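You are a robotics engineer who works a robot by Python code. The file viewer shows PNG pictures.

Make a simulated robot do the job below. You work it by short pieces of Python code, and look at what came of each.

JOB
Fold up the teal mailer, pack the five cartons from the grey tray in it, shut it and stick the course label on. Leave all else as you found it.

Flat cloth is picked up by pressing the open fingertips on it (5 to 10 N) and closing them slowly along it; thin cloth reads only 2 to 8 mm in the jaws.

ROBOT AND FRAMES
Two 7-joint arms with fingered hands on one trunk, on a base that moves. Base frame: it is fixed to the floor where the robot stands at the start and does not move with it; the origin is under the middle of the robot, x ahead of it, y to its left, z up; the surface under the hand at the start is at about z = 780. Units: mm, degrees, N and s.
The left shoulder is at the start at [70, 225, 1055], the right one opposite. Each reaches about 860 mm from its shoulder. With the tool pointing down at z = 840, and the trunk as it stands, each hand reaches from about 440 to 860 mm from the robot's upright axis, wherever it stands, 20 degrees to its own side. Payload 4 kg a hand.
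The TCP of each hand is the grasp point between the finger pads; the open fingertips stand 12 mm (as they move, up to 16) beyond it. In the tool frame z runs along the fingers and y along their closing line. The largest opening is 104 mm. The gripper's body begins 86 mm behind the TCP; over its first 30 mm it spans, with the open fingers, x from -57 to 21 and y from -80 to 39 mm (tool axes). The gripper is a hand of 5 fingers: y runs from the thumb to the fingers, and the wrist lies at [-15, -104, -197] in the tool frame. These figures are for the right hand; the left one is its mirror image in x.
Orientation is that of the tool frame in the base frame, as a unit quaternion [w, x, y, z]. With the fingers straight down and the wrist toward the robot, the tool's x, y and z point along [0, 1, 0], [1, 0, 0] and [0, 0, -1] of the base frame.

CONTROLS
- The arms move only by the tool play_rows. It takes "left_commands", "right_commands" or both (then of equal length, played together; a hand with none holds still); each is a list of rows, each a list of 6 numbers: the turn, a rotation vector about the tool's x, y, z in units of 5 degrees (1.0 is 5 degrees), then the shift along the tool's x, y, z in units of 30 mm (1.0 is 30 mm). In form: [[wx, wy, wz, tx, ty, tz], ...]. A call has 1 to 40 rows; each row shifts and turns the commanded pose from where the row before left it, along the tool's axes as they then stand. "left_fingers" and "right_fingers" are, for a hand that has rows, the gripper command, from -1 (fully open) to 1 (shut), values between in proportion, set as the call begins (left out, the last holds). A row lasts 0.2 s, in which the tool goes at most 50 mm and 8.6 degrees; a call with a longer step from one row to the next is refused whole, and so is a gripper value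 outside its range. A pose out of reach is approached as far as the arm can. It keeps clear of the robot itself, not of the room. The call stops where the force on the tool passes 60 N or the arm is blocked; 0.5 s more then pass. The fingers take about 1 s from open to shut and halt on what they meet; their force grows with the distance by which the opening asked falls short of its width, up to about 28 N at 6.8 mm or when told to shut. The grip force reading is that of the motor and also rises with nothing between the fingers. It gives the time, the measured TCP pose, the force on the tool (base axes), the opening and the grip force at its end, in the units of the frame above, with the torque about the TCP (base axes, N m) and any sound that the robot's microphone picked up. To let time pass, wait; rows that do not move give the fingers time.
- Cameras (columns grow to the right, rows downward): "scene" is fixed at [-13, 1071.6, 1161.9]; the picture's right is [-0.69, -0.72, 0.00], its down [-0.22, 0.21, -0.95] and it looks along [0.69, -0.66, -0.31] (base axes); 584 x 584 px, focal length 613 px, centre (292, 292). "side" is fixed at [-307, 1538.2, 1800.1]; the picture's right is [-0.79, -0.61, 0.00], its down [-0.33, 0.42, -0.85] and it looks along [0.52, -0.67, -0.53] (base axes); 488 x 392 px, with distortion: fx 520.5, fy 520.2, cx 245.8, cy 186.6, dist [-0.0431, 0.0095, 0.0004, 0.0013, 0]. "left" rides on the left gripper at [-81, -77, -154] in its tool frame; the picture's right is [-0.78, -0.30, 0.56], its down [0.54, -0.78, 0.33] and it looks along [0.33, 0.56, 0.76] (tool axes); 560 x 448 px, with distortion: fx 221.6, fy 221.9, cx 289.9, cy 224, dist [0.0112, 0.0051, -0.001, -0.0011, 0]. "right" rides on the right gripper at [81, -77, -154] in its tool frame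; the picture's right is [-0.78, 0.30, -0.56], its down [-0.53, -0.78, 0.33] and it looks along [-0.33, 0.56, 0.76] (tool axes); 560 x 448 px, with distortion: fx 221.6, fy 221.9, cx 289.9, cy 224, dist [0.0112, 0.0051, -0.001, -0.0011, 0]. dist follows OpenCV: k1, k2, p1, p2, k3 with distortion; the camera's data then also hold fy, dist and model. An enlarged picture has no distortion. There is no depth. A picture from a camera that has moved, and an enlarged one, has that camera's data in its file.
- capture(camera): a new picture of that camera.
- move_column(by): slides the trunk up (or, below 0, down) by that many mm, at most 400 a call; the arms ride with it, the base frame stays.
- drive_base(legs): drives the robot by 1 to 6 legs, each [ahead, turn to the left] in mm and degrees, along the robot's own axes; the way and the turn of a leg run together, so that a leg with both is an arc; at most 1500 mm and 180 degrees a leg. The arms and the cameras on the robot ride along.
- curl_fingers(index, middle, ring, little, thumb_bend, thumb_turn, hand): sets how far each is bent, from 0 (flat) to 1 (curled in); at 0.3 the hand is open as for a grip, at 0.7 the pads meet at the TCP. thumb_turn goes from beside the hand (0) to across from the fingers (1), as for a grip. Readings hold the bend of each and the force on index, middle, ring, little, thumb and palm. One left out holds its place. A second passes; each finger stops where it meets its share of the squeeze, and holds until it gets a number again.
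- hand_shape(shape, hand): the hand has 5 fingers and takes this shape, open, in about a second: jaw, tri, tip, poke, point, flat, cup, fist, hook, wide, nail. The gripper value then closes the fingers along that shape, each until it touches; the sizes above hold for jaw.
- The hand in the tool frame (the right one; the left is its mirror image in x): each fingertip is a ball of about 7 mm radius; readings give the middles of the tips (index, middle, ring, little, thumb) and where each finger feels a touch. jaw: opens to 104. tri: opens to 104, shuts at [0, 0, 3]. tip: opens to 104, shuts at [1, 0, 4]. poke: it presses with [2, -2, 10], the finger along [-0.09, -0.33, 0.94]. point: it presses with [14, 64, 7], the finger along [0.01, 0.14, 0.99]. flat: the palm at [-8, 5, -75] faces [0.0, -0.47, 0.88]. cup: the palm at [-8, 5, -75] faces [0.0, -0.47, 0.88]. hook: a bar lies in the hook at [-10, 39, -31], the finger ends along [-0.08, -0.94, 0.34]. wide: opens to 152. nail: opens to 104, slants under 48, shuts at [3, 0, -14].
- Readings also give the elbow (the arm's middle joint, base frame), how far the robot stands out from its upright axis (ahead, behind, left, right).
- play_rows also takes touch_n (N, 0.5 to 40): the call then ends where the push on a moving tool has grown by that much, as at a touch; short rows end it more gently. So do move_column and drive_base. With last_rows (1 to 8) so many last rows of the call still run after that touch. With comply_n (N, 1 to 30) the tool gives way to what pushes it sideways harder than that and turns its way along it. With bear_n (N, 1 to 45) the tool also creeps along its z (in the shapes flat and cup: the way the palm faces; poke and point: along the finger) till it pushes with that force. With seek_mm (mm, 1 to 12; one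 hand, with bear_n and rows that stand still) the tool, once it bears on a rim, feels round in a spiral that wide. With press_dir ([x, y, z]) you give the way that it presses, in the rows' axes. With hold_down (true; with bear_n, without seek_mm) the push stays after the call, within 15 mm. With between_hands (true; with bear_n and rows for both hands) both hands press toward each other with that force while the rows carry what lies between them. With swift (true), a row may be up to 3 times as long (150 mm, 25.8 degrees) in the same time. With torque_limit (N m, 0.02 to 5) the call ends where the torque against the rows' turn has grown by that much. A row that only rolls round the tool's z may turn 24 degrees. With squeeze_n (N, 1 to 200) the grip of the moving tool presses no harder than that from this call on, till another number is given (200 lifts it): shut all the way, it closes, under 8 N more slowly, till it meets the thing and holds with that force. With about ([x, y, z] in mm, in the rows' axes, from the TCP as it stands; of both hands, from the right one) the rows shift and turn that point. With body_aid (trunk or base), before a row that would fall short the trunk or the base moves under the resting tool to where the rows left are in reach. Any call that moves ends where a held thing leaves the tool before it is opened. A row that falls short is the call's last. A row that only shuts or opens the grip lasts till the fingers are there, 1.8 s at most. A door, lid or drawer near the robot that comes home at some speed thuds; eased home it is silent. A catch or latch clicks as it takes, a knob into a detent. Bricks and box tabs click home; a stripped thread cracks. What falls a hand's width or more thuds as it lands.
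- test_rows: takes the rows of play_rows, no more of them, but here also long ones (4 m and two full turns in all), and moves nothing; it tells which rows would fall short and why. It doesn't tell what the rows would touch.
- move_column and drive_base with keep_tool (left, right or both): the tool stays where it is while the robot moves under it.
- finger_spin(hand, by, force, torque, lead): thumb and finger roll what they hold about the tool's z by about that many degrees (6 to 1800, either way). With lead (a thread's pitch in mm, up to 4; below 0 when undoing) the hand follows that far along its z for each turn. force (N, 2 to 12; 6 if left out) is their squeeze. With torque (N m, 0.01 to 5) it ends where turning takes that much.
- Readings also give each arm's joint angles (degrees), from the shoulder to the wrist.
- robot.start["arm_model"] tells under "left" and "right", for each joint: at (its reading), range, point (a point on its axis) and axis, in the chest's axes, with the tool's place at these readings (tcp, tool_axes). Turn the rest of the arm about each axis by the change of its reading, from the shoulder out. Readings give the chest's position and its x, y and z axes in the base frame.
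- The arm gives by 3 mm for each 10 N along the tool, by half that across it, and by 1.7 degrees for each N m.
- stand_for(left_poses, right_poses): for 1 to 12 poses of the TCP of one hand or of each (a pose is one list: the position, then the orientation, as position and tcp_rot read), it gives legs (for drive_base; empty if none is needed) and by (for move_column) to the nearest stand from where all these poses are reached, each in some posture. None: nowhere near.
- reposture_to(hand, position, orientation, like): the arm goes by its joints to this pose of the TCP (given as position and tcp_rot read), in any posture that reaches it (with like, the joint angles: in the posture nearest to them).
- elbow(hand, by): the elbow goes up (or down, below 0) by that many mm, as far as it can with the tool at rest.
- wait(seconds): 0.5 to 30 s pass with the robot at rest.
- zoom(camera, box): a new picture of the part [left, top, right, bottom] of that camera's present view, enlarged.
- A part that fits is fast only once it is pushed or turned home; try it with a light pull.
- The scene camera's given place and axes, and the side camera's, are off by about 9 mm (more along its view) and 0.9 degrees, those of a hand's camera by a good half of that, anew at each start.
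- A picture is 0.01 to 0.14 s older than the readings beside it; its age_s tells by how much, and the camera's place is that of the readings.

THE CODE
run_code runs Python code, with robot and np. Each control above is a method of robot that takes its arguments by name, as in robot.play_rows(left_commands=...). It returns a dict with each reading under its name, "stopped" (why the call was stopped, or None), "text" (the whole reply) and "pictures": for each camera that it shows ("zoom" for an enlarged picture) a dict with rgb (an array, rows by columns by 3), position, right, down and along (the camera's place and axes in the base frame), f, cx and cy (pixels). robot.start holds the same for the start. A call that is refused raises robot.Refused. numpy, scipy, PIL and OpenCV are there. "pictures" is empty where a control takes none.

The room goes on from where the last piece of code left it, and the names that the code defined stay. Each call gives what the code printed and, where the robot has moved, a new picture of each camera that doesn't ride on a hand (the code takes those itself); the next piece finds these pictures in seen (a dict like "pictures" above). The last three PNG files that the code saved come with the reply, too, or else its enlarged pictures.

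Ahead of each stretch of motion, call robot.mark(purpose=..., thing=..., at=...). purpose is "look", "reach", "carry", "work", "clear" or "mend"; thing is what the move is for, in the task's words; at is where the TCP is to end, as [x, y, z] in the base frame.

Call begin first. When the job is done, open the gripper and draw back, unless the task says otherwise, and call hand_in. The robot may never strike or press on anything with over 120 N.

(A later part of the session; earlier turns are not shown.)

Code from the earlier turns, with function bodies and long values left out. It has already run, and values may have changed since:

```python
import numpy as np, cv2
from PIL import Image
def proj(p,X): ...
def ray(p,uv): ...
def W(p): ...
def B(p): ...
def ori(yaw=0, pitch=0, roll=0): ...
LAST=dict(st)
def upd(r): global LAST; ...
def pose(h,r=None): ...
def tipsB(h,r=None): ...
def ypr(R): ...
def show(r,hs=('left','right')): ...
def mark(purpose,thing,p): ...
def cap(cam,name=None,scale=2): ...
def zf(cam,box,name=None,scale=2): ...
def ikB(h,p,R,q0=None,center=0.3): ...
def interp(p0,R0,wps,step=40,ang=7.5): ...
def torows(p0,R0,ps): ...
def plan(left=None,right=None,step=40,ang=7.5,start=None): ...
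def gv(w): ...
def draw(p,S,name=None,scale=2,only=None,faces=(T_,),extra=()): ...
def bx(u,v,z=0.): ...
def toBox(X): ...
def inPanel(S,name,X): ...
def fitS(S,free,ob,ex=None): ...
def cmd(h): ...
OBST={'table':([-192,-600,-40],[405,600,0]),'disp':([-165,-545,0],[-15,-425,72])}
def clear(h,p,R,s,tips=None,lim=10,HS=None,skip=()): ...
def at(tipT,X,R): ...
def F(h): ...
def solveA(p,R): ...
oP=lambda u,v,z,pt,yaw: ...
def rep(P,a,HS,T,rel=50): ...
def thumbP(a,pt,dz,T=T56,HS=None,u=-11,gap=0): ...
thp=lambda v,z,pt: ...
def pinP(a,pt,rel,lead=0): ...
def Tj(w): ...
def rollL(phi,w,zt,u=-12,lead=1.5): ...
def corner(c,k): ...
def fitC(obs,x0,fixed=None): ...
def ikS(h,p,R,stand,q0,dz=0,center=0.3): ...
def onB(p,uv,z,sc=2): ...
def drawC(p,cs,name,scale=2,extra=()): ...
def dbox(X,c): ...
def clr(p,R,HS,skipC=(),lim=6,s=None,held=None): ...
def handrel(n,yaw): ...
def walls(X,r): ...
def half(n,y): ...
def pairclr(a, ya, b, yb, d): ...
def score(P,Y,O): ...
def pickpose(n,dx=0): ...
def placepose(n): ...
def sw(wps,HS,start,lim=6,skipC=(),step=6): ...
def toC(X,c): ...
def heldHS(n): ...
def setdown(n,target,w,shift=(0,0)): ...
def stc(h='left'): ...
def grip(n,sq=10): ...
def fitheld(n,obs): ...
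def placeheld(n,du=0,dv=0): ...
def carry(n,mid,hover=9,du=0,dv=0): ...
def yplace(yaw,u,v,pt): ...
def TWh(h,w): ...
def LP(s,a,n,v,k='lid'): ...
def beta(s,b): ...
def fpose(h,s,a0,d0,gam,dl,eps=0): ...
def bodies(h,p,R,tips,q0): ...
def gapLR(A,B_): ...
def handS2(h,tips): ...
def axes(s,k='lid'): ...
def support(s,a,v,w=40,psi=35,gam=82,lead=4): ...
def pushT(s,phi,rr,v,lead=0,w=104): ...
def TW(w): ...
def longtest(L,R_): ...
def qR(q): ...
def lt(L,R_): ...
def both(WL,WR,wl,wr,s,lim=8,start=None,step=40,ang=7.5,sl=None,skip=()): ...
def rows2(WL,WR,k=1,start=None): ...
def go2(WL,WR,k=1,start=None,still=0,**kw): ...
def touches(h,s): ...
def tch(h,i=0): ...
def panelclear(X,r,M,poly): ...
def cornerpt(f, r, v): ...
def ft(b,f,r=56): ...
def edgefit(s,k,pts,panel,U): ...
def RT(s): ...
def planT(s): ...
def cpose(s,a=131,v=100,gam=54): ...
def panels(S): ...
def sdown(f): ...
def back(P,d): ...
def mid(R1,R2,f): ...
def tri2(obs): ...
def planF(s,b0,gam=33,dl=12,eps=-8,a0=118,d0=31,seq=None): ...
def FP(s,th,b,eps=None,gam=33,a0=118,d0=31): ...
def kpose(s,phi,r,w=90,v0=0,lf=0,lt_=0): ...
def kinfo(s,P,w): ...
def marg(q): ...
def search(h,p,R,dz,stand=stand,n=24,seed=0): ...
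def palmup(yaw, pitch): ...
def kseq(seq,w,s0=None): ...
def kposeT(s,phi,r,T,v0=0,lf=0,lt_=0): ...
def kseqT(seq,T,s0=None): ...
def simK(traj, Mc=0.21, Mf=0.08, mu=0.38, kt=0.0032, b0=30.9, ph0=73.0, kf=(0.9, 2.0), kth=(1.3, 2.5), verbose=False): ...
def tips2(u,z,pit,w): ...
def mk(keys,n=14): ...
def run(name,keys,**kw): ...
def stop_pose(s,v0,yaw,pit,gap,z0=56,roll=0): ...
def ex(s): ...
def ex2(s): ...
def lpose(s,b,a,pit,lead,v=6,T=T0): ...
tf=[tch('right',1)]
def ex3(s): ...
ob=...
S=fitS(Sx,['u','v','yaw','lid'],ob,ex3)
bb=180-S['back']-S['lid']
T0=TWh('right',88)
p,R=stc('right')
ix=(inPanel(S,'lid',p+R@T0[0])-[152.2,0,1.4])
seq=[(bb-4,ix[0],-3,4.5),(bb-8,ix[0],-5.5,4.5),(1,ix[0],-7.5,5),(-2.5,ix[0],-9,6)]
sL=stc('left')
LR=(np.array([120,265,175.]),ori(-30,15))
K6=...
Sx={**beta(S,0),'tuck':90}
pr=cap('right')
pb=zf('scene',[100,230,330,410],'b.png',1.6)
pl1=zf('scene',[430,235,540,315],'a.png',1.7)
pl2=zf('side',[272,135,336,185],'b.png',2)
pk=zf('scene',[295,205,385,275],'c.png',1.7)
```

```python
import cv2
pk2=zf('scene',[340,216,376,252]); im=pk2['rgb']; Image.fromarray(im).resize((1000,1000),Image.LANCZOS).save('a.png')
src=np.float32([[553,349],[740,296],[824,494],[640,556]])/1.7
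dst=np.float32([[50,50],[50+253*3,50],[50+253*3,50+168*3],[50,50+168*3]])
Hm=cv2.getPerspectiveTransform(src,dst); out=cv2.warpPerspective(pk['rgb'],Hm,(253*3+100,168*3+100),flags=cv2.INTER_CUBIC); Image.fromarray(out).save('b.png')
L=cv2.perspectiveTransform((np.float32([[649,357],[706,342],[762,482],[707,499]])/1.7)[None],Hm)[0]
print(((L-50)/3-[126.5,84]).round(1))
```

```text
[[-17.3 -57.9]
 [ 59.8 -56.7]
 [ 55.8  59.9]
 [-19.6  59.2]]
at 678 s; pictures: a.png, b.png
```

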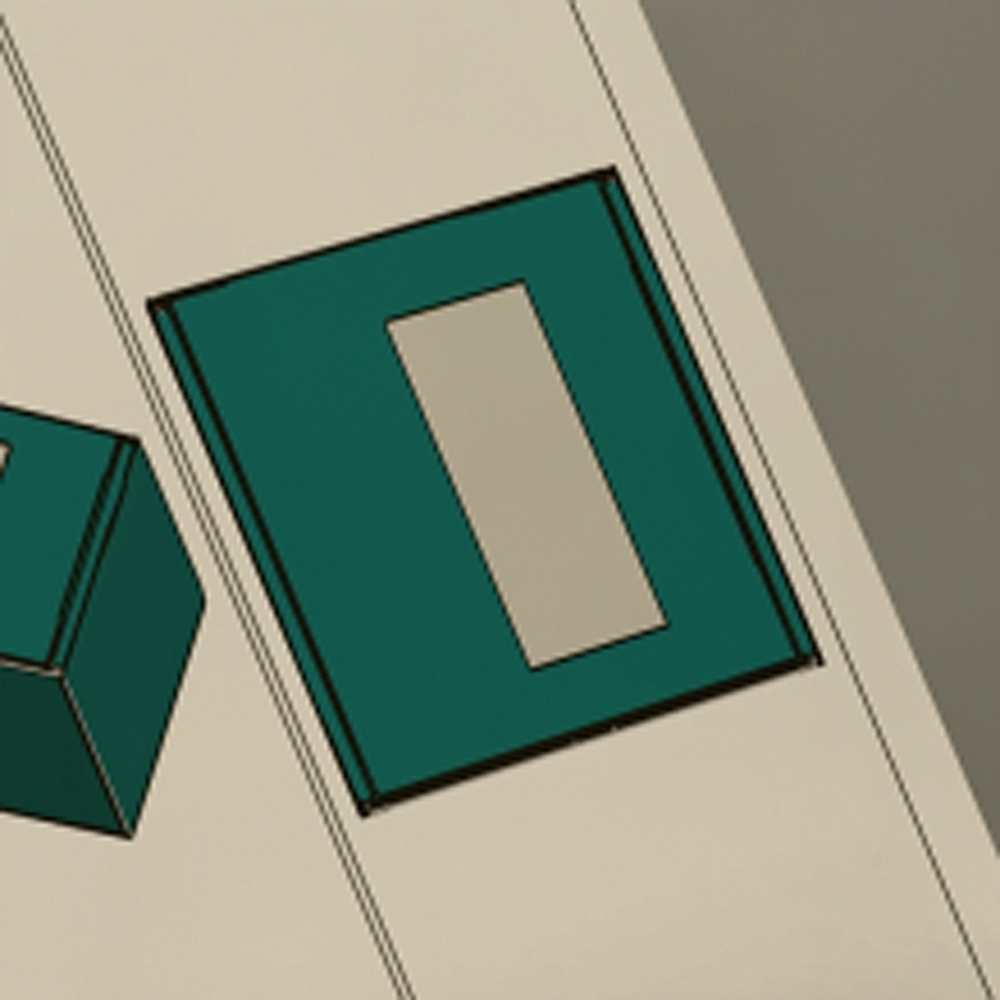

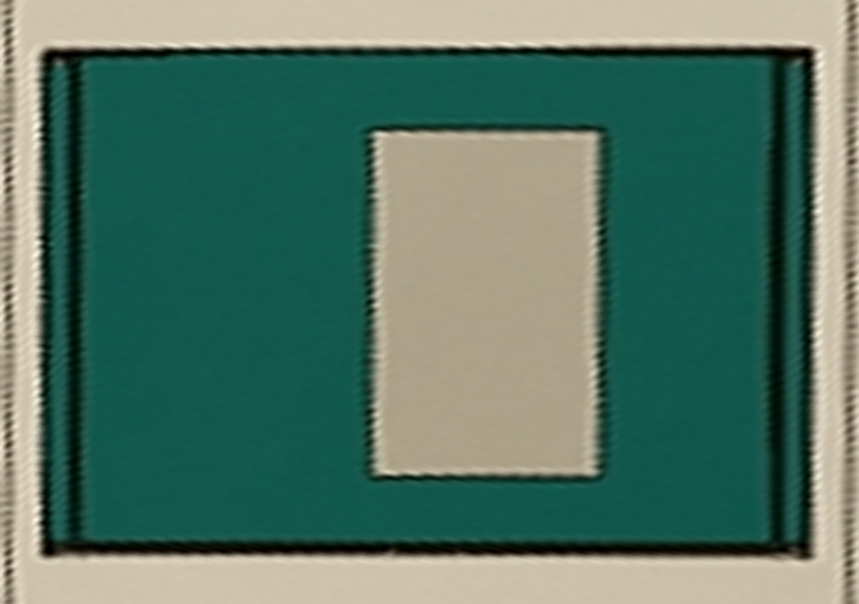

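```python
c1=[(261,350),(358,272),(895,346),(823,431),(686,428),(787,317),(650,425)]; c2=[(294,324),(385,190),(821,272),(744,410),(635,411),(739,232),(604,405)]
LC=[]
for a,b in zip(c1,c2):
    X,e=tri2([(pl1,np.array(a)/1.7),(pl2,np.array(b)/2)]); LC.append(X); print(X,e,'| on z=73',onB(pl1,a,73,1.7).round(1),onB(pl2,b,73,2).round(1))
LC=np.array(LC); d=(LC[0]+LC[1]-LC[2]-LC[3])/2; print('len',np.linalg.norm(d),'yaw',np.degrees(np.arctan2(d[1],d[0])),'w',np.linalg.norm(LC[0]-LC[1]),np.linalg.norm(LC[2]-LC[3]))
for a,b in (((84,690),(157,599)),((594,773),None),((719,620),(693,460))):
    print('base',onB(pl1,a,0,1.7).round(1),onB(pl2,b,0,2).round(1) if b else None)
```

```text
[ -55.3 -452.4   75.8] [np.float64(0.0), np.float64(0.0)] | on z=73 [ -51.1 -462.2   73. ] [ -53.2 -457.1   73. ]
[ -43.5 -528.9   75.6] [np.float64(0.2), np.float64(0.2)] | on z=73 [ -39.1 -538.7   73. ] [ -41.7 -533.6   73. ]
[-155.8 -547.9   74.4] [np.float64(0.2), np.float64(0.2)] | on z=73 [-153.9 -553.5   73. ] [-155.1 -550.5   73. ]
[-167.6 -472.1   74.6] [np.float64(0.3), np.float64(0.3)] | on z=73 [-165.5 -477.8   73. ] [-166.8 -474.7   73. ]
[-144.4 -459.2   73.8] [np.float64(0.2), np.float64(0.2)] | on z=73 [-143.3 -461.9   73. ] [-144.2 -460.5   73. ]
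[-129.4 -557.1   74.4] [np.float64(0.3), np.float64(0.3)] | on z=73 [-127.4 -562.4   73. ] [-128.8 -559.5   73. ]
[-136.6 -459.3   73. ] [np.float64(0.2), np.float64(0.2)] | on z=73 [-136.8 -459.3   73. ] [-136.4 -459.3   73. ]
len 113.96118856874038 yaw 9.776427064085468 w 77.4049740003832 76.71323223538423
base [ -31.4 -432.     0. ] [ -31.8 -431.2    0. ]
base [-136.6 -451.1    0. ] None
base [-118.7 -568.8    0. ] [-119.4 -566.7    0. ]
at 678 s; pictures: none, as the robot has not moved
```

```python
OBST['disp']=([-150,-572,0],[-12,-428,76])
LY=9.0; Ld=np.array([np.cos(np.radians(LY)),np.sin(np.radians(LY)),0]); Ln=np.array([-Ld[1],Ld[0],0]); LE=np.array([-161.7,-510,74.8])
def pickpose(d,pit=78,dz=0,dv=5): return at([0,0,3.5],LE+Ld*d+Ln*dv+[0,0,dz],ori(LY,pit))
PK=pickpose(12); PP=pickpose(-28)
sR=stc('right')
WRa=[(sR[0]+[0,-8,45],ori(8,-2)),(np.array([15,-190,190.]),ori(8,25)),(np.array([-85,-395,190.]),ori(9,52)),(np.array([-185,-497,125.]),ori(9,72)),PP]
PLc=at([0,0,3.5],bx(-42,-14.5,106),ori(S['yaw'],60))
WRb=[(PK[0]+[-15,-2,45],ori(9,76)),(np.array([-90,-330,165.]),ori(9,68)),(np.array([10,-110,160.]),ori(9,62)),(PLc[0]+[0,0,25],PLc[1]),PLc]
a=plan(None,WRa,45,8,{'right':sR}); print(len(a['right_commands']),robot.test_rows(**a)['text'].split('\nright fing')[0])
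print(robot.test_rows(right_commands=torows(*sR,WRa+[PK]+WRb))['text'].split('\nright fing')[0])
q=np.array(LAST['right_joint angles'])
for i,P in enumerate(interp(*sR,WRa+[PK]+WRb,40,6)):
    q,e,a_,pts=ikB('right',*P,q,center=0.1)
    if i%3==0: print(i,P[0].round(),ypr(P[1]).round(),q.round(),round(e,1),'el',pts[3].round())
```

```text
19 every row is in reach
every row is in reach
0 [ 50.  16. 108.] [ 8. -5.  0.] [ 74.  14. -86.  76.  48. -68.  60.] 0.0 el [-196. -275.  340.]
3 [ 38. -55. 150.] [ 8.  7. -0.] [ 72.  31. -83.  98.  35. -69.  66.] 0.0 el [-228. -365.  338.]
6 [  21. -156.  180.] [ 8. 20.  0.] [ 63.  51. -76. 114.  21. -60.  68.] 0.0 el [-306. -459.  331.]
9 [ -18. -258.  190.] [ 8. 34.  0.] [ 45.  73. -66. 124.  -3. -42.  82.] 0.0 el [-419. -525.  351.]
12 [ -68. -361.  190.] [ 9. 48.  0.] [ 21.  92. -59. 121. -62. -38. 141.] 0.0 el [-494. -547.  423.]
15 [-135. -446.  158.] [ 9. 62.  0.] [-21.  94. -43. 107. -91. -72. 169.] 1.3 el [-489. -546.  433.]
18 [-189. -503.  100.] [ 9. 75.  0.] [  43.   82. -121.   87.  -93.  -99.  169.] 13.8 el [-470. -540.  372.]
21 [-162. -505.   98.] [ 9. 77.  0.] [  32.   79. -106.   84.  -93.  -96.  169.] 14.0 el [-469. -537.  356.]
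24 [-137. -435.  138.] [ 9. 73.  0.] [  52.   82. -120.   97.  -93.  -87.  169.] 0.3 el [-464. -541.  381.]
27 [ -90. -330.  165.] [ 9. 68.  0.] [ 33.  80. -87. 113. -86. -68. 149.] 0.0 el [-463. -537.  360.]
30 [ -47. -236.  163.] [ 9. 65.  0.] [ 26.  65. -72. 116. -76. -59. 129.] 0.0 el [-432. -507.  289.]
33 [  -4. -141.  161.] [ 9. 63. -0.] [ 25.  47. -63. 111. -66. -52. 108.] 0.0 el [-396. -442.  213.]
36 [ 30. -52. 146.] [ 9. 61.  0.] [ 26.  28. -60. 101. -63. -49.  96.] 0.0 el [-366. -355.  162.]
39 [ 50.   5. 108.] [ 8. 60.  0.] [ 27.  16. -60.  87. -71. -48.  99.] 0.0 el [-355. -288.  143.]
at 681 s; pictures: scene, side
```

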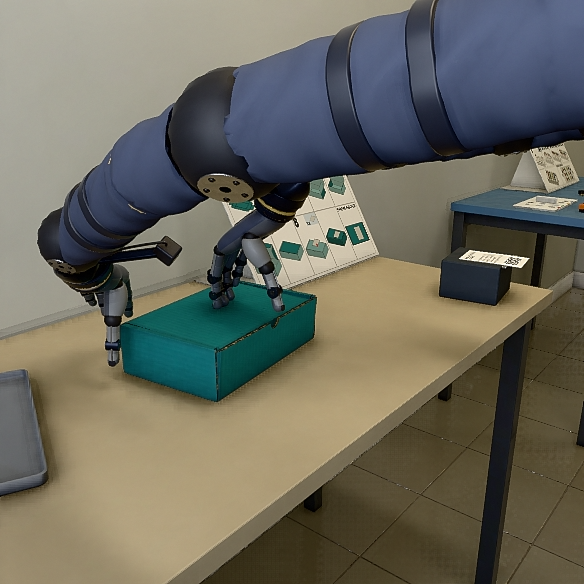

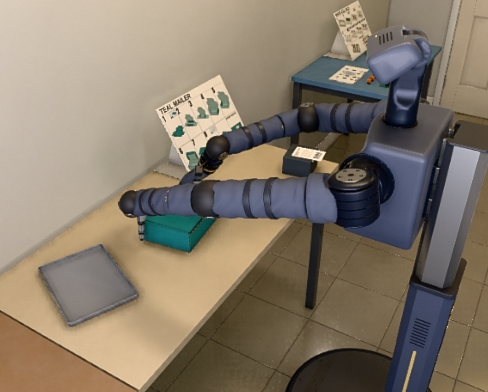

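```python
S={**beta(S,-1),'tuck':90}
sL=stc('left')
LW=(bx(62,20,135),ori(-33,12))
WLa=[(sL[0]+[-4,10,55],sL[1]),(bx(78,110,140),mid(sL[1],LW[1],0.5)),LW]
both(WLa,WRa,20,50,S,lim=12,start={'left':sL,'right':sR},step=45,ang=8)
a=plan(WLa,WRa,45,8,{'left':sL,'right':sR}); print(len(a['right_commands']),robot.test_rows(**a)['text'].split('\nleft fing')[0])
LPin=at([0,0,4],bx(52,-19.5,80),ori(-33,12))
print(lt(WLa+[LPin],WRa[-4:]))
bl=bodies('left',*LPin,TWh('left',0),np.array(LAST['left_joint angles'])); br=bodies('right',*PLc,TWh('right',0),np.array([33,14,-58,94,-62,-50,87.])); print(gapLR(bl,br),bl[3].round())
```

```text
rows 19 gap (72, 'cam', 'cam', 0.3) q {'left': array([ 101.,    8., -144.,   60.,  -37.,    6.,  169.]), 'right': array([  36.,   78., -116.,   80.,  -92., -103.,  169.])}
  left {'t2>outL': (-2.6, 0.3), 't2>beL': (-2.5, 0.3), 't2>back': (-1.7, 0.3), 'tT>back': (-1.7, 0.3), 'tT>beL': (-1.5, 0.7), 'tT>outL': (0.7, 1.0), 't2>stL': (0.8, 0.3), 't2>inL': (4.6, 0.3), 'tT>stL': (5.4, 3.0), 't2>dustL': (6.4, 0.3), 'tT>dustL': (7.4, 1.7), 'tT>inL': (7.5, 0.3), 't2>lid': (8.6, 0.3), 'tT>lid': (9.1, 2.7), 'iT>back': (11.1, 2.7)}
  right {'mT>lid': (5.5, 0.3), 'iT>lid': (6.0, 0.3), 'rT>lid': (9.0, 0.3), 'm3>lid': (9.2, 0.3), 'i3>lid': (11.1, 0.3)}
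19 every row is in reach
every row is in reach
(24, 'cam', 'm1') [  88.    8. -125.   54.   85.  -13.   30.]
at 686 s; pictures: scene, side
```

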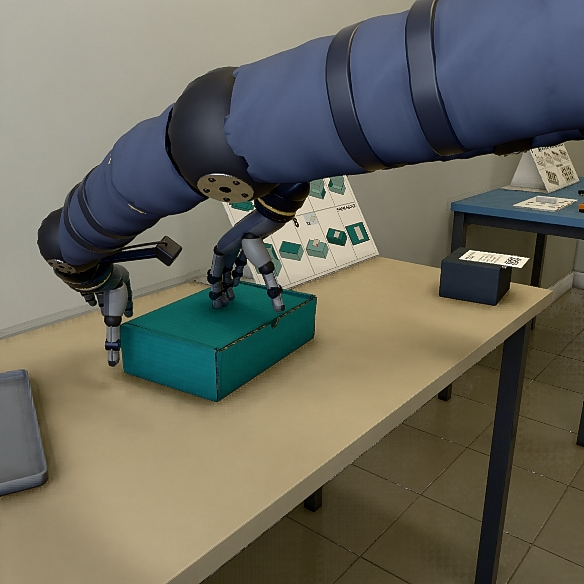

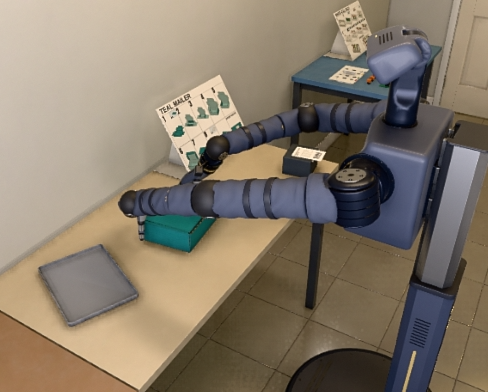

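```python
mark('clear','teal mailer',WRa[0][0])
sL=stc('left'); sR=stc('right')
r=go2([(sL[0]+[-4,8,62],sL[1])],[WRa[0]],3,start={'left':sL,'right':sR})
pr=cap('right','c.png',1.8); pb=zf('scene',[100,230,330,410],'b.png',1.6)
```

```text
t 688.7 stopped: None | stand [-578.2    9.4    0.6] cz 1203.6
  left p [172.3 161.3 112.3] ypr [-43.9  11.9  -0.1] F [ 0.   0.2 -0.7] w 97.8 ff [0.1, 0.0, 0.1, 0.0, 0.1, 0.0] q [  90.   20. -129.   42.   -9.   28.  114.] el [-196.  329.  411.]
  right p [ 51.   12.9 130.9] ypr [ 8.  -3.2 -0.4] F [-0.9  0.7  0.1] w 88.3 ff [0.1, 0.0, 0.0, 0.0, 0.0, 0.0] q [ 78.  16. -88.  79.  49. -69.  63.] el [-194. -283.  356.]
  > left joints allow a turn about the tool's z of: [10.0, -20.0]
  > right joints allow a turn about the tool's z of: [80.0, -100.0]
at 691 s; pictures: scene, side, c.png, b.png
```

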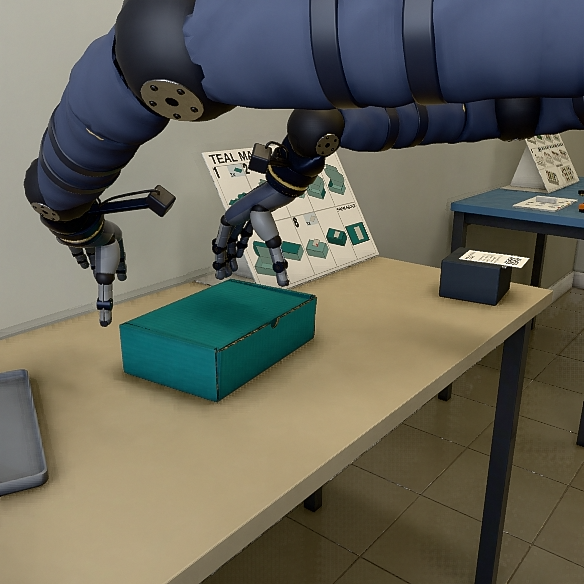

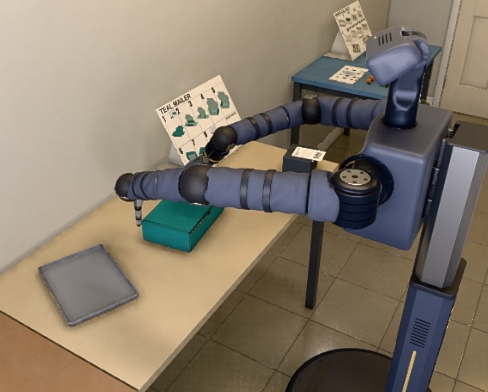

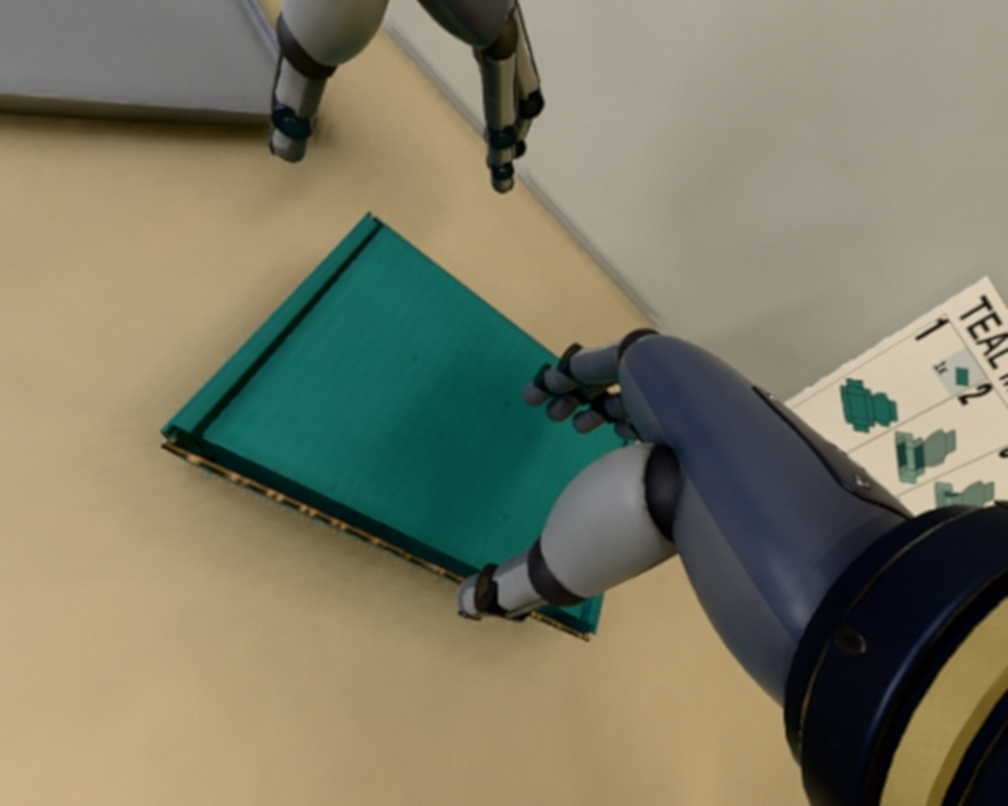

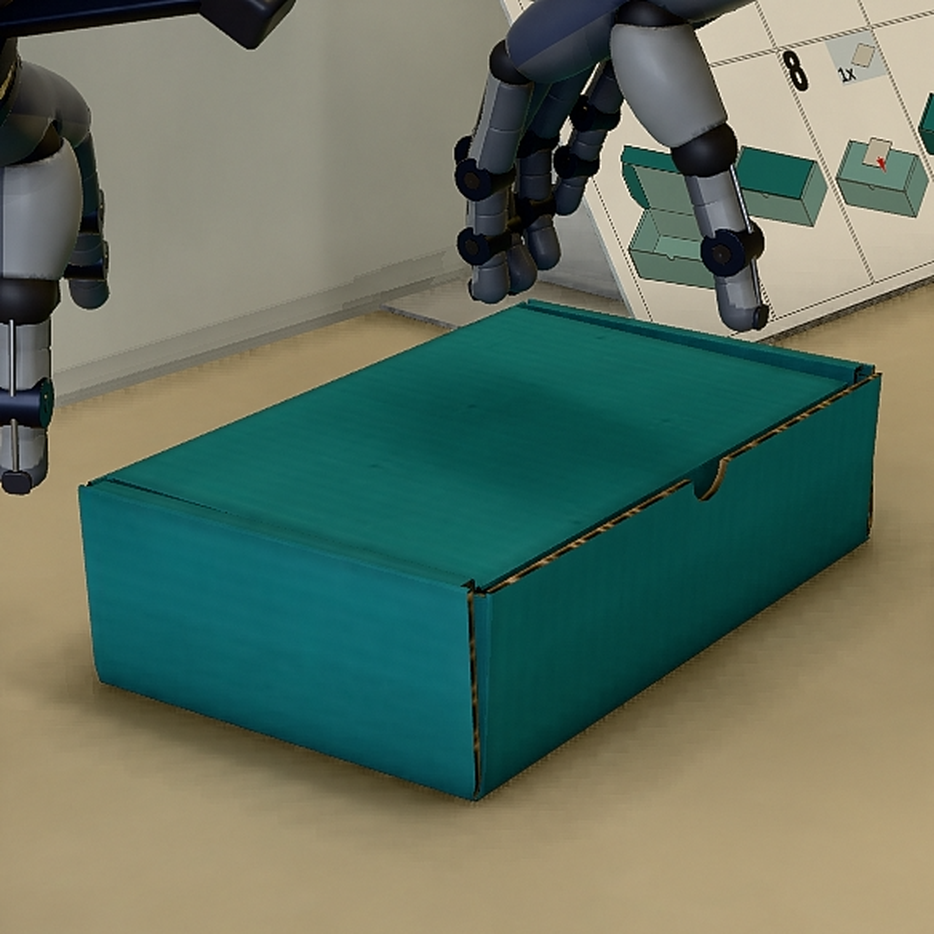

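```python
ob=[(pb,1.6,(100,682),'outL',83,126,0),(pb,1.6,(79,487),'outL',83,197,0),(pb,1.6,(474,799),'outL',-83,126,0),(pb,1.6,(870,539),'front',-82,-123,0),(pb,1.6,(531,302),'lid',152.2,-114.5,0),(pb,1.6,(853,383),'lid',311.5,-114.5,0),(pr,1.8,(383,224),'lid',152.2,114.5,0),(pr,1.8,(204,437),'lid',311.5,114.5,0),(pr,1.8,(161,446),'front',-152,123,0),(pr,1.8,(589,639),'front',-152,-123,0)]
S=fitS(S,['u','v','yaw','lid','back','front'],ob); print('beta',180-S['back']-S['lid'],'lid top z',LP(S,20,-1.4,0).round(1),LP(S,140,-1.4,0).round(1))
sL=stc('left'); sR=stc('right')
LW=(bx(62,30,140),ori(-25,8))
WLa=[(bx(85,105,135),mid(sL[1],LW[1],0.4)),LW]
PP=pickpose(-32,dz=4); WR=WRa[1:-1]+[PP]
a=plan(WLa,WR,45,8,{'left':sL,'right':sR}); t=robot.test_rows(**a)['text']; print(len(a['right_commands']),t.split('\nleft fing')[0])
if 'every row' in t:
    mark('reach','course label',PP[0])
    r=upd(robot.play_rows(**a,left_fingers=gv(2),right_fingers=gv(40))); show(r)
    pr=cap('right','c.png',1.8); pl1=zf('scene',[460,225,580,315],'a.png',1.7); pl2=zf('side',[280,130,360,190],'b.png',2)
```

```text
{'u': 93.15, 'v': 26.56, 'yaw': 7.69, 'lid': 89.61, 'back': 91.89, 'front': 86.27} res [2.  0.9 0.9 0.6 3.8 0.6 2.3 2.  1.7 1.7] []
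beta -1.5 lid top z [151.6  34.4  73.1] [32.7 18.4 70. ]
17 every row is in reach
t 700.8 stopped: None | stand [-578.2    9.4    0.6] cz 1205.1
  left p [149.7  63.5 140.1] ypr [-25.3   8.4  -0.1] F [ 0.7  0.9 -0.4] w 26.0 ff [0.0, 0.0, 0.0, 0.0, 0.1, 0.0] q [  50.   -2.  -18.   62. -160.   65.  172.] el [-247.  221.  233.]
  right p [-198.4 -510.3   76.3] ypr [ 7.6 78.4  1.2] F [0.2 0.1 0.1] w 41.8 ff [0.0, 0.0, 0.0, 0.1, 0.0, 0.0] q [-26.  27.  30.  72.  -7.  67.  46.] el [-618. -373.  158.]
  > left joints allow a turn about the tool's z of: [50.0, 0.0]
  > right joints allow a turn about the tool's z of: [240.0, -360.0]
at 704 s; pictures: scene, side, c.png, a.png, b.png
```

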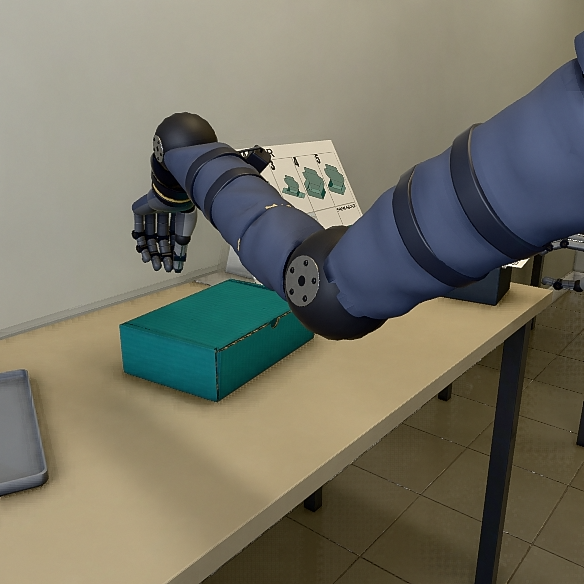

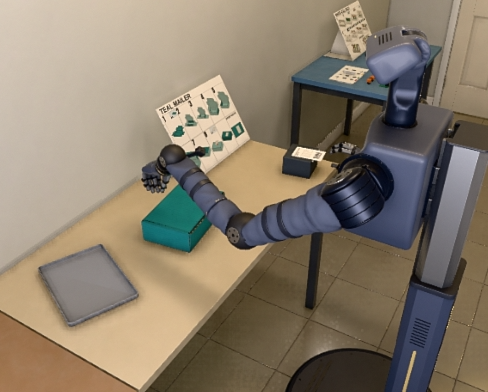

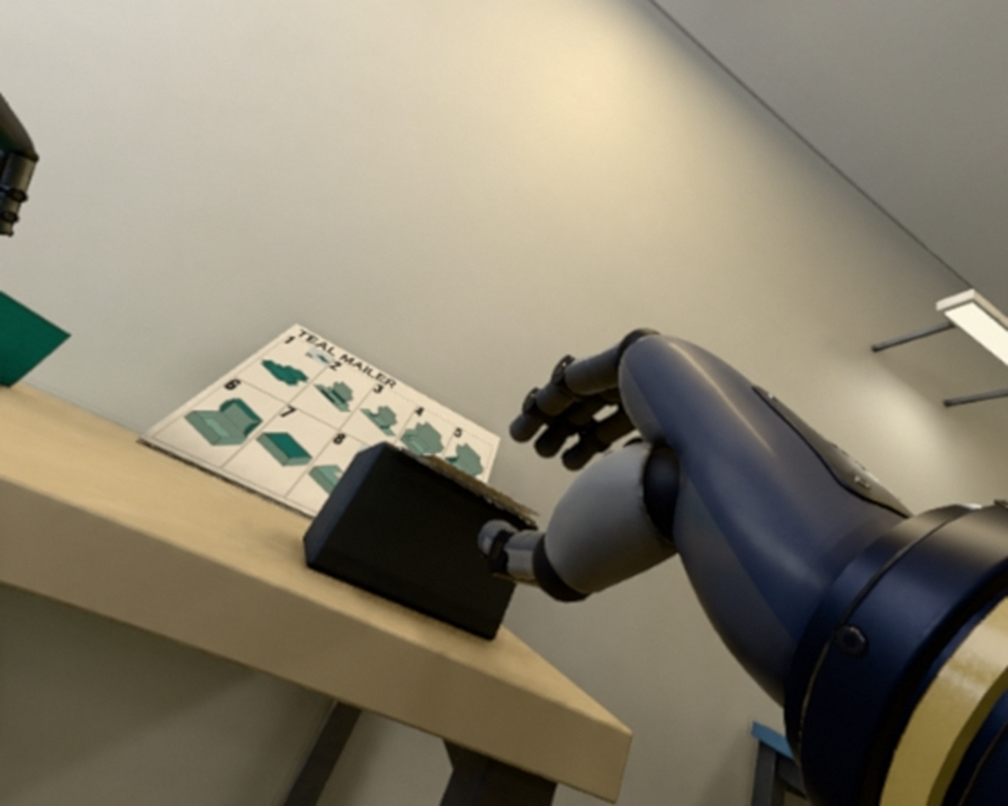

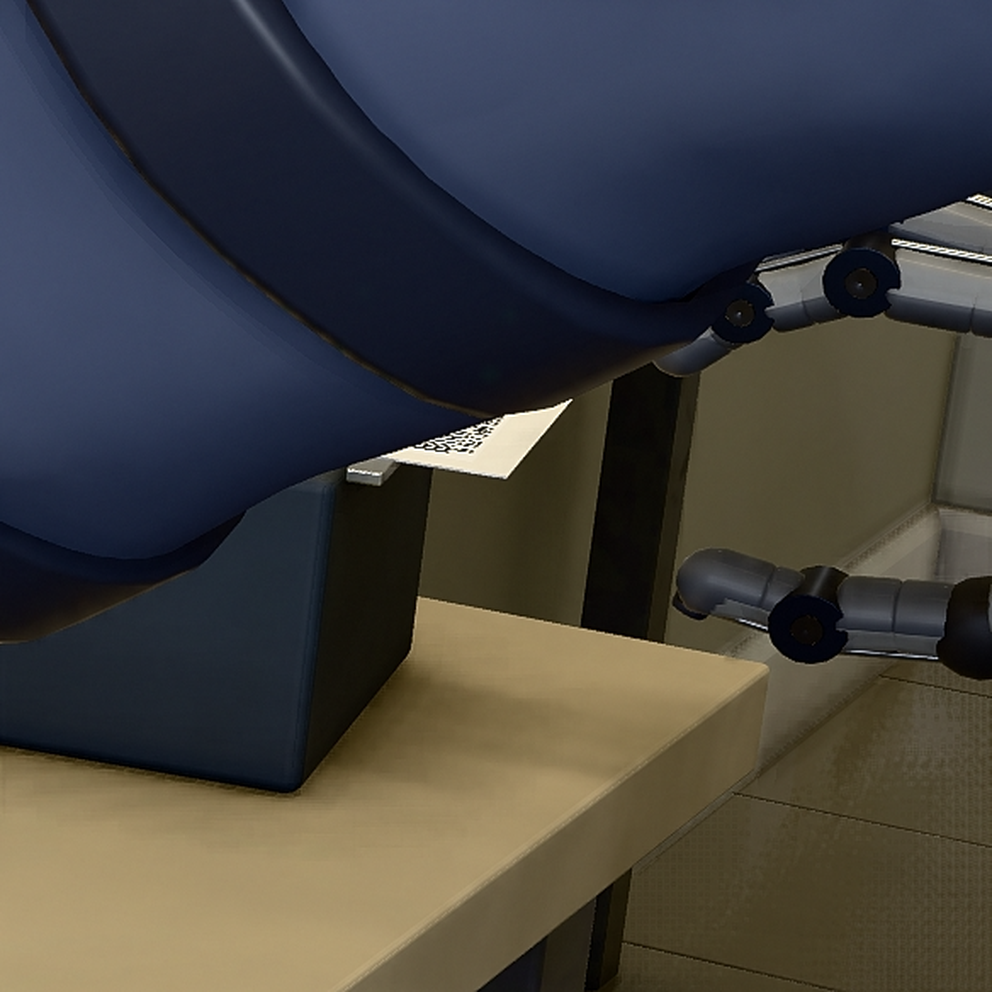

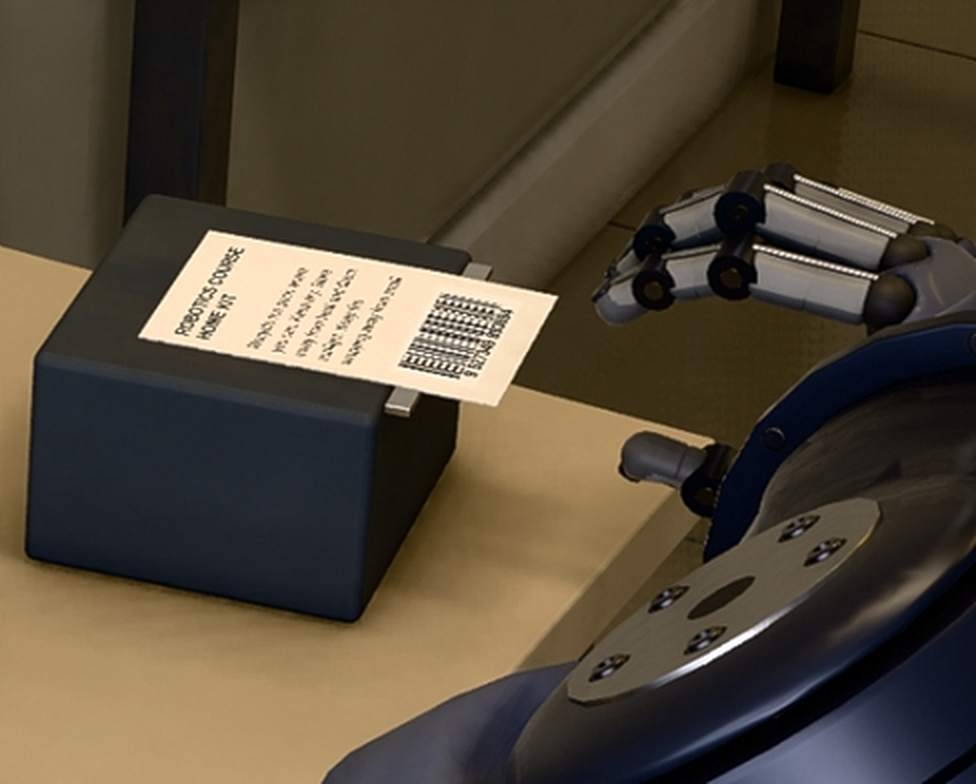

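```python
print(LAST['left_fingertips'],LAST['left_bend'],LAST['left_grasp_force'])
pz=zf('right',[205,225,315,313],'c.png',1.8)
tp=tipsB('right'); print(tp.round(1))
for p_,sc in ((pl1,1.7),(pl2,2)): print([(proj(p_,W(tp[i]))*sc).round() for i in (0,4)],[(proj(p_,W(x))*sc).round() for x in LC[2:4]])
print([(proj(pz,W(x))*1.8).round() for x in LC[2:6]],(proj(pz,W(tp[4]))*1.8).round(), B(pz['position']))
```

```text
[[-6.0, 54.8, 3.5], [11.1, 3.6, 4.1], [28.0, 4.0, 0.1], [42.0, 6.7, -10.9], [0.3, -10.5, 2.9]] [0.32, 0.71, 0.71, 0.71, 0.68, 1.0] 0.1
[[-190.3 -503.4  102.5]
 [-187.  -519.5  101.9]
 [-188.8 -536.   102.6]
 [-197.3 -553.4  107.4]
 [-201.8 -509.8   48.5]]
[array([677., 344.]), array([707., 582.])] [array([573., 400.]), array([508., 478.])]
[array([614., 302.]), array([641., 457.])] [array([558., 296.]), array([497., 407.])]
[array([902., 564.]), array([333., 237.]), array([192., 217.]), array([876., 594.])] [643. 658.] [-375.7 -456.2   33.3]
at 704 s; pictures: c.png
```

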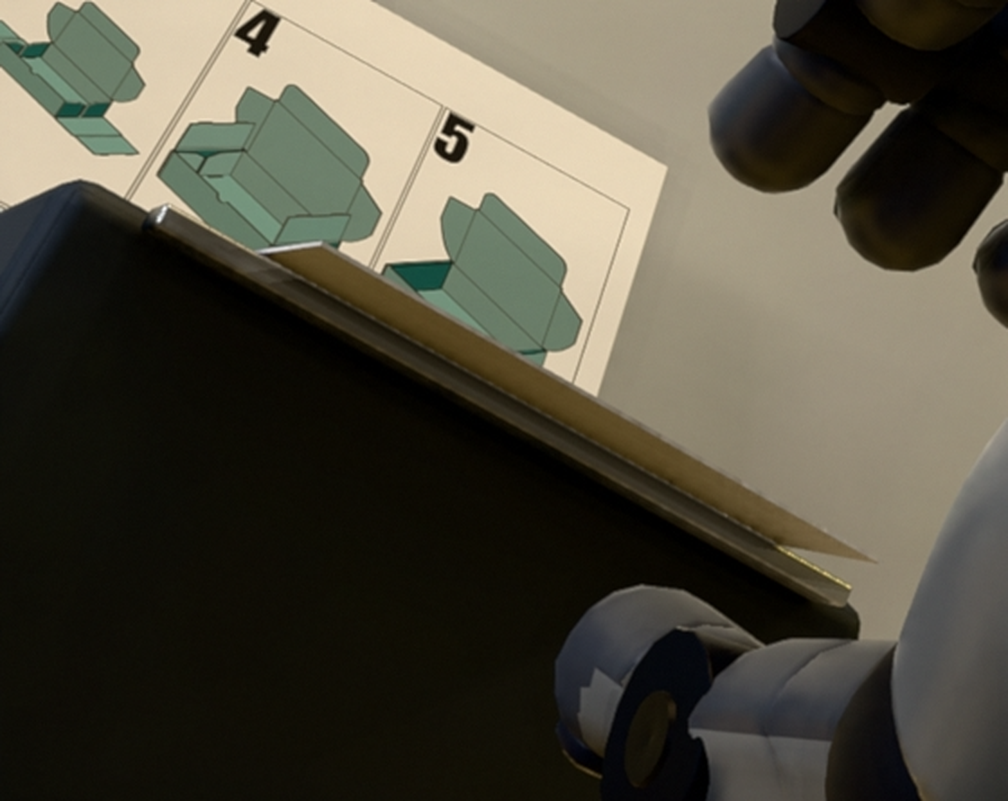

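```python
def triw(obs):
    A=np.zeros((3,3)); b=np.zeros(3)
    for p,uv,w in obs:
        d=ray(p,np.array(uv,float)); d=d/np.linalg.norm(d); Q=w*(np.eye(3)-np.outer(d,d)); A+=Q; b+=Q@p['position']
    X=np.linalg.solve(A,b); return B(X),[np.linalg.norm(np.cross(X-p['position'],ray(p,np.array(uv,float)))).round(1) for p,uv,w in obs]
NL=triw([(pz,np.array([322,243])/1.8,4),(pl1,np.array([507,478])/1.7,1),(pl2,np.array([497,406])/2,.5)])
NR=triw([(pz,np.array([878,562])/1.8,4),(pl1,np.array([573,400])/1.7,1),(pl2,np.array([558,296])/2,.5)])
LL=triw([(pz,np.array([168,206])/1.8,4),(pl1,np.array([381,474])/1.7,1),(pl2,np.array([409,408])/2,.5)])
print(NL,NR,LL); e=NL[0]-NR[0]; print('w',np.linalg.norm(e),'yaw',np.degrees(np.arctan2(-e[0],e[1])))
pc=zf('left',[210,160,350,300],'a.png',1.6); pb=zf('scene',[115,170,215,290],'b.png',1.5)
```

```text
(array([-167.4, -471.6,   73.9]), [np.float64(0.3), np.float64(0.8), np.float64(1.1)]) (array([-155.8, -545.4,   73.8]), [np.float64(0.6), np.float64(1.4), np.float64(1.9)]) (array([-144.9, -456.5,   73.9]), [np.float64(0.3), np.float64(0.9), np.float64(1.1)])
w 74.63995595909607 yaw 8.86723646163009
at 704 s; pictures: a.png, b.png
```

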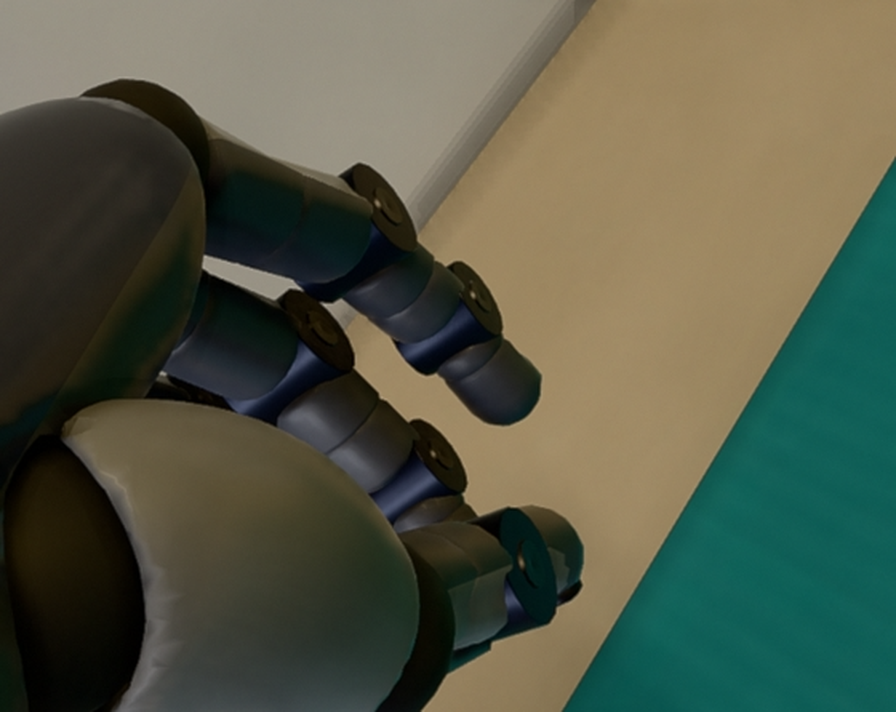

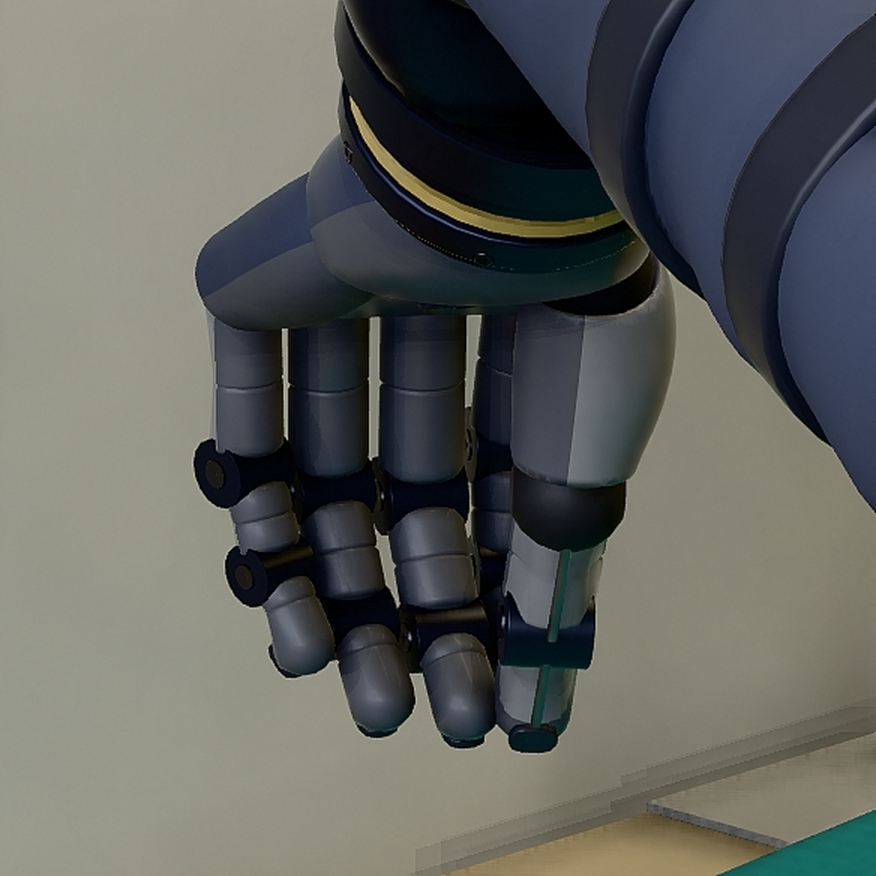

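```python
LE=np.array([-161.6,-508.5,73.9]); LY=8.9; Ld=np.array([np.cos(np.radians(LY)),np.sin(np.radians(LY)),0]); Ln=np.array([-Ld[1],Ld[0],0])
PK=pickpose(12,78,0.5,5)
print('cmd',cmd('right')[0],ypr(cmd('right')[1]),'PP',PP[0],'meas',pose('right')[0])
mark('reach','course label',PK[0])
r=go2(None,[PK],3,start={'right':PP},right_fingers=gv(30),still=1)
tp=tipsB('right'); print('tips in label frame',[np.round([(x-LE)@Ld,(x-LE)@Ln,x[2]-LE[2]],1).tolist() for x in tp],'target',PK[0].round(1))
pz=zf('right',[205,195,345,307],'c.png',1.6); pl2=zf('side',[280,130,360,190],'b.png',1.8)
```

```text
cmd [-197.7 -511.3   76.7] [12.8 78.8 -4.4] PP [-197.5 -510.6   79.5] meas [-198.4 -510.3   76.3]
t 705.6 stopped: None | stand [-578.2    9.4    0.6] cz 1205.1
  right p [-155.2 -502.    73.2] ypr [ 7.5 78.1  1.4] F [0.4 0.6 0.3] w 26.9 ff [0.0, 0.0, 0.1, 0.0, 0.0, 0.0] q [-19.  28.  27.  69.  -8.  64.  45.] el [-585. -380.  150.]
  > right joints allow a turn about the tool's z of: [240.0, -220.0]
tips in label frame [[15.7, 11.6, 19.3], [15.6, -5.8, 20.4], [12.3, -22.0, 20.5], [0.9, -38.0, 26.3], [5.5, 5.1, -23.0]] target [-153.9 -502.2   75.1]
at 706 s; pictures: scene, side, c.png, b.png
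```

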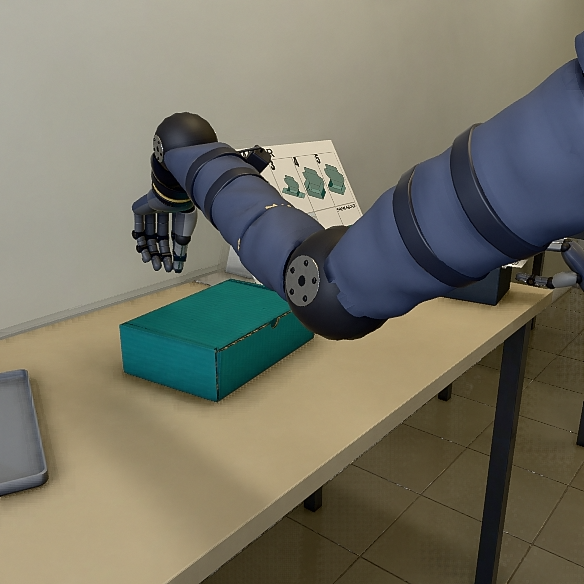

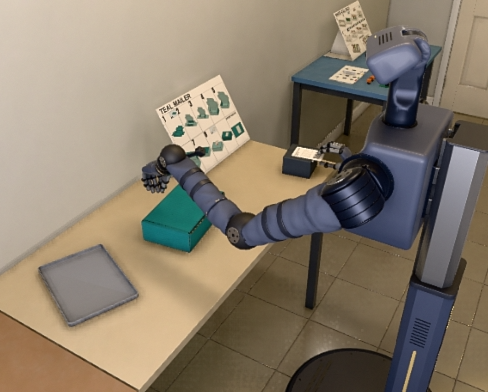

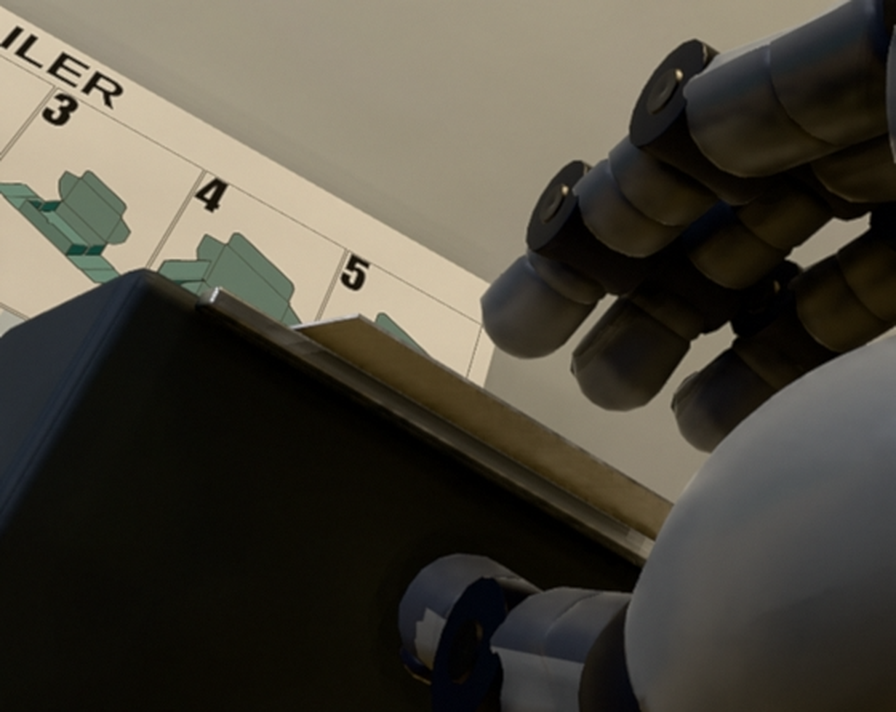

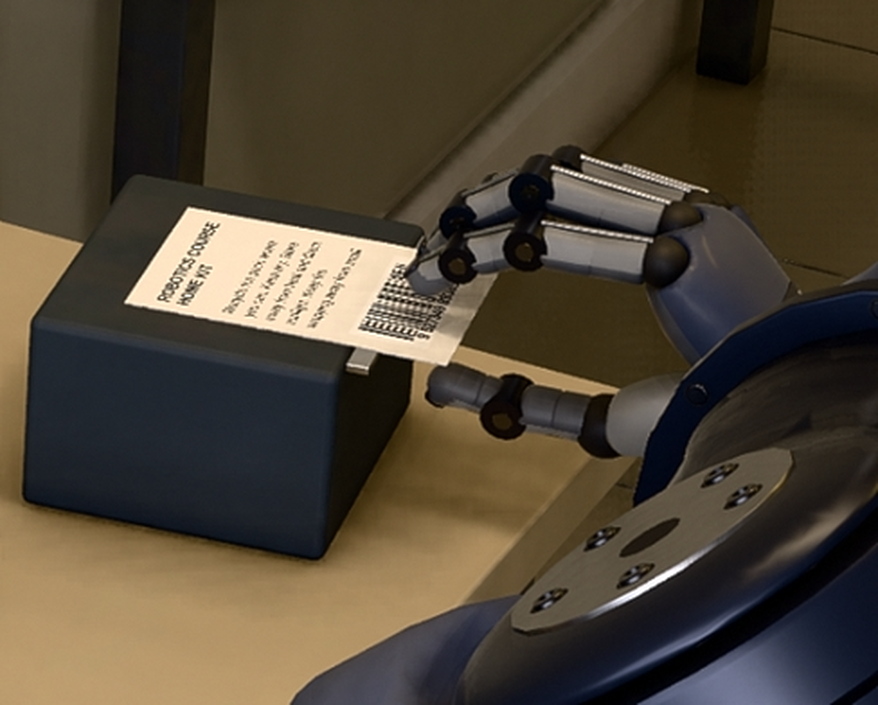

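```python
p,R=pose('right'); PK2=(p+Ld*3.2+[0,0,1.7],R)
mark('reach','course label',PK2[0])
r=go2(None,[PK2],1,start={'right':(p,R)})
r=upd(robot.play_rows(right_commands=[[0]*6]*2,right_fingers=1,squeeze_n=200)); show(r,['right'])
tp=tipsB('right'); print('tips in label frame',[np.round([(x-LE)@Ld,(x-LE)@Ln,x[2]-LE[2]],1).tolist() for x in tp])
pz=zf('right',[205,195,345,307],'c.png',1.6); pl2=zf('side',[280,130,360,190],'b.png',1.8)
```

```text
t 706.3 stopped: None | stand [-578.2    9.4    0.6] cz 1205.1
  right p [-151.5 -501.8   73.8] ypr [ 7.5 78.1  1.4] F [0.9 0.3 0.9] w 26.9 ff [0.1, 0.0, 0.0, 0.0, 0.0, 0.0] q [-19.  28.  26.  69.  -8.  64.  45.] el [-586. -380.  149.]
  > right joints allow a turn about the tool's z of: [240.0, -220.0]
t 707.8 stopped: None | stand [-578.1    9.4    0.6] cz 1205.5
  right p [-150.9 -502.5   75.9] ypr [ 8.4 78.4  0.3] F [1.8 0.5 4.1] w 0.0 ff [14.2, 5.9, 6.6, 0.6, 22.7, 0.0] q [-19.  28.  27.  69.  -8.  64.  45.] el [-586. -380.  149.]
  > left_mean force: [-0.35, 0.12, -0.11]
  > right_mean force: [0.29, -0.05, 1.41]
  > right_touch: [[7.7, 1.2, 4.7], [-11.1, 1.1, 4.4], [-28.4, 0.8, 2.5], [-43.3, -2.0, -9.5], [0.1, 0.2, 0.9]]
  > right joints allow a turn about the tool's z of: [240.0, -220.0]
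tips in label frame [[16.0, 10.9, 6.9], [15.0, -5.5, 7.1], [12.7, -23.7, 7.0], [0.9, -38.9, 7.4], [12.6, 4.6, -3.1]]
at 708 s; pictures: scene, side, c.png, b.png
```

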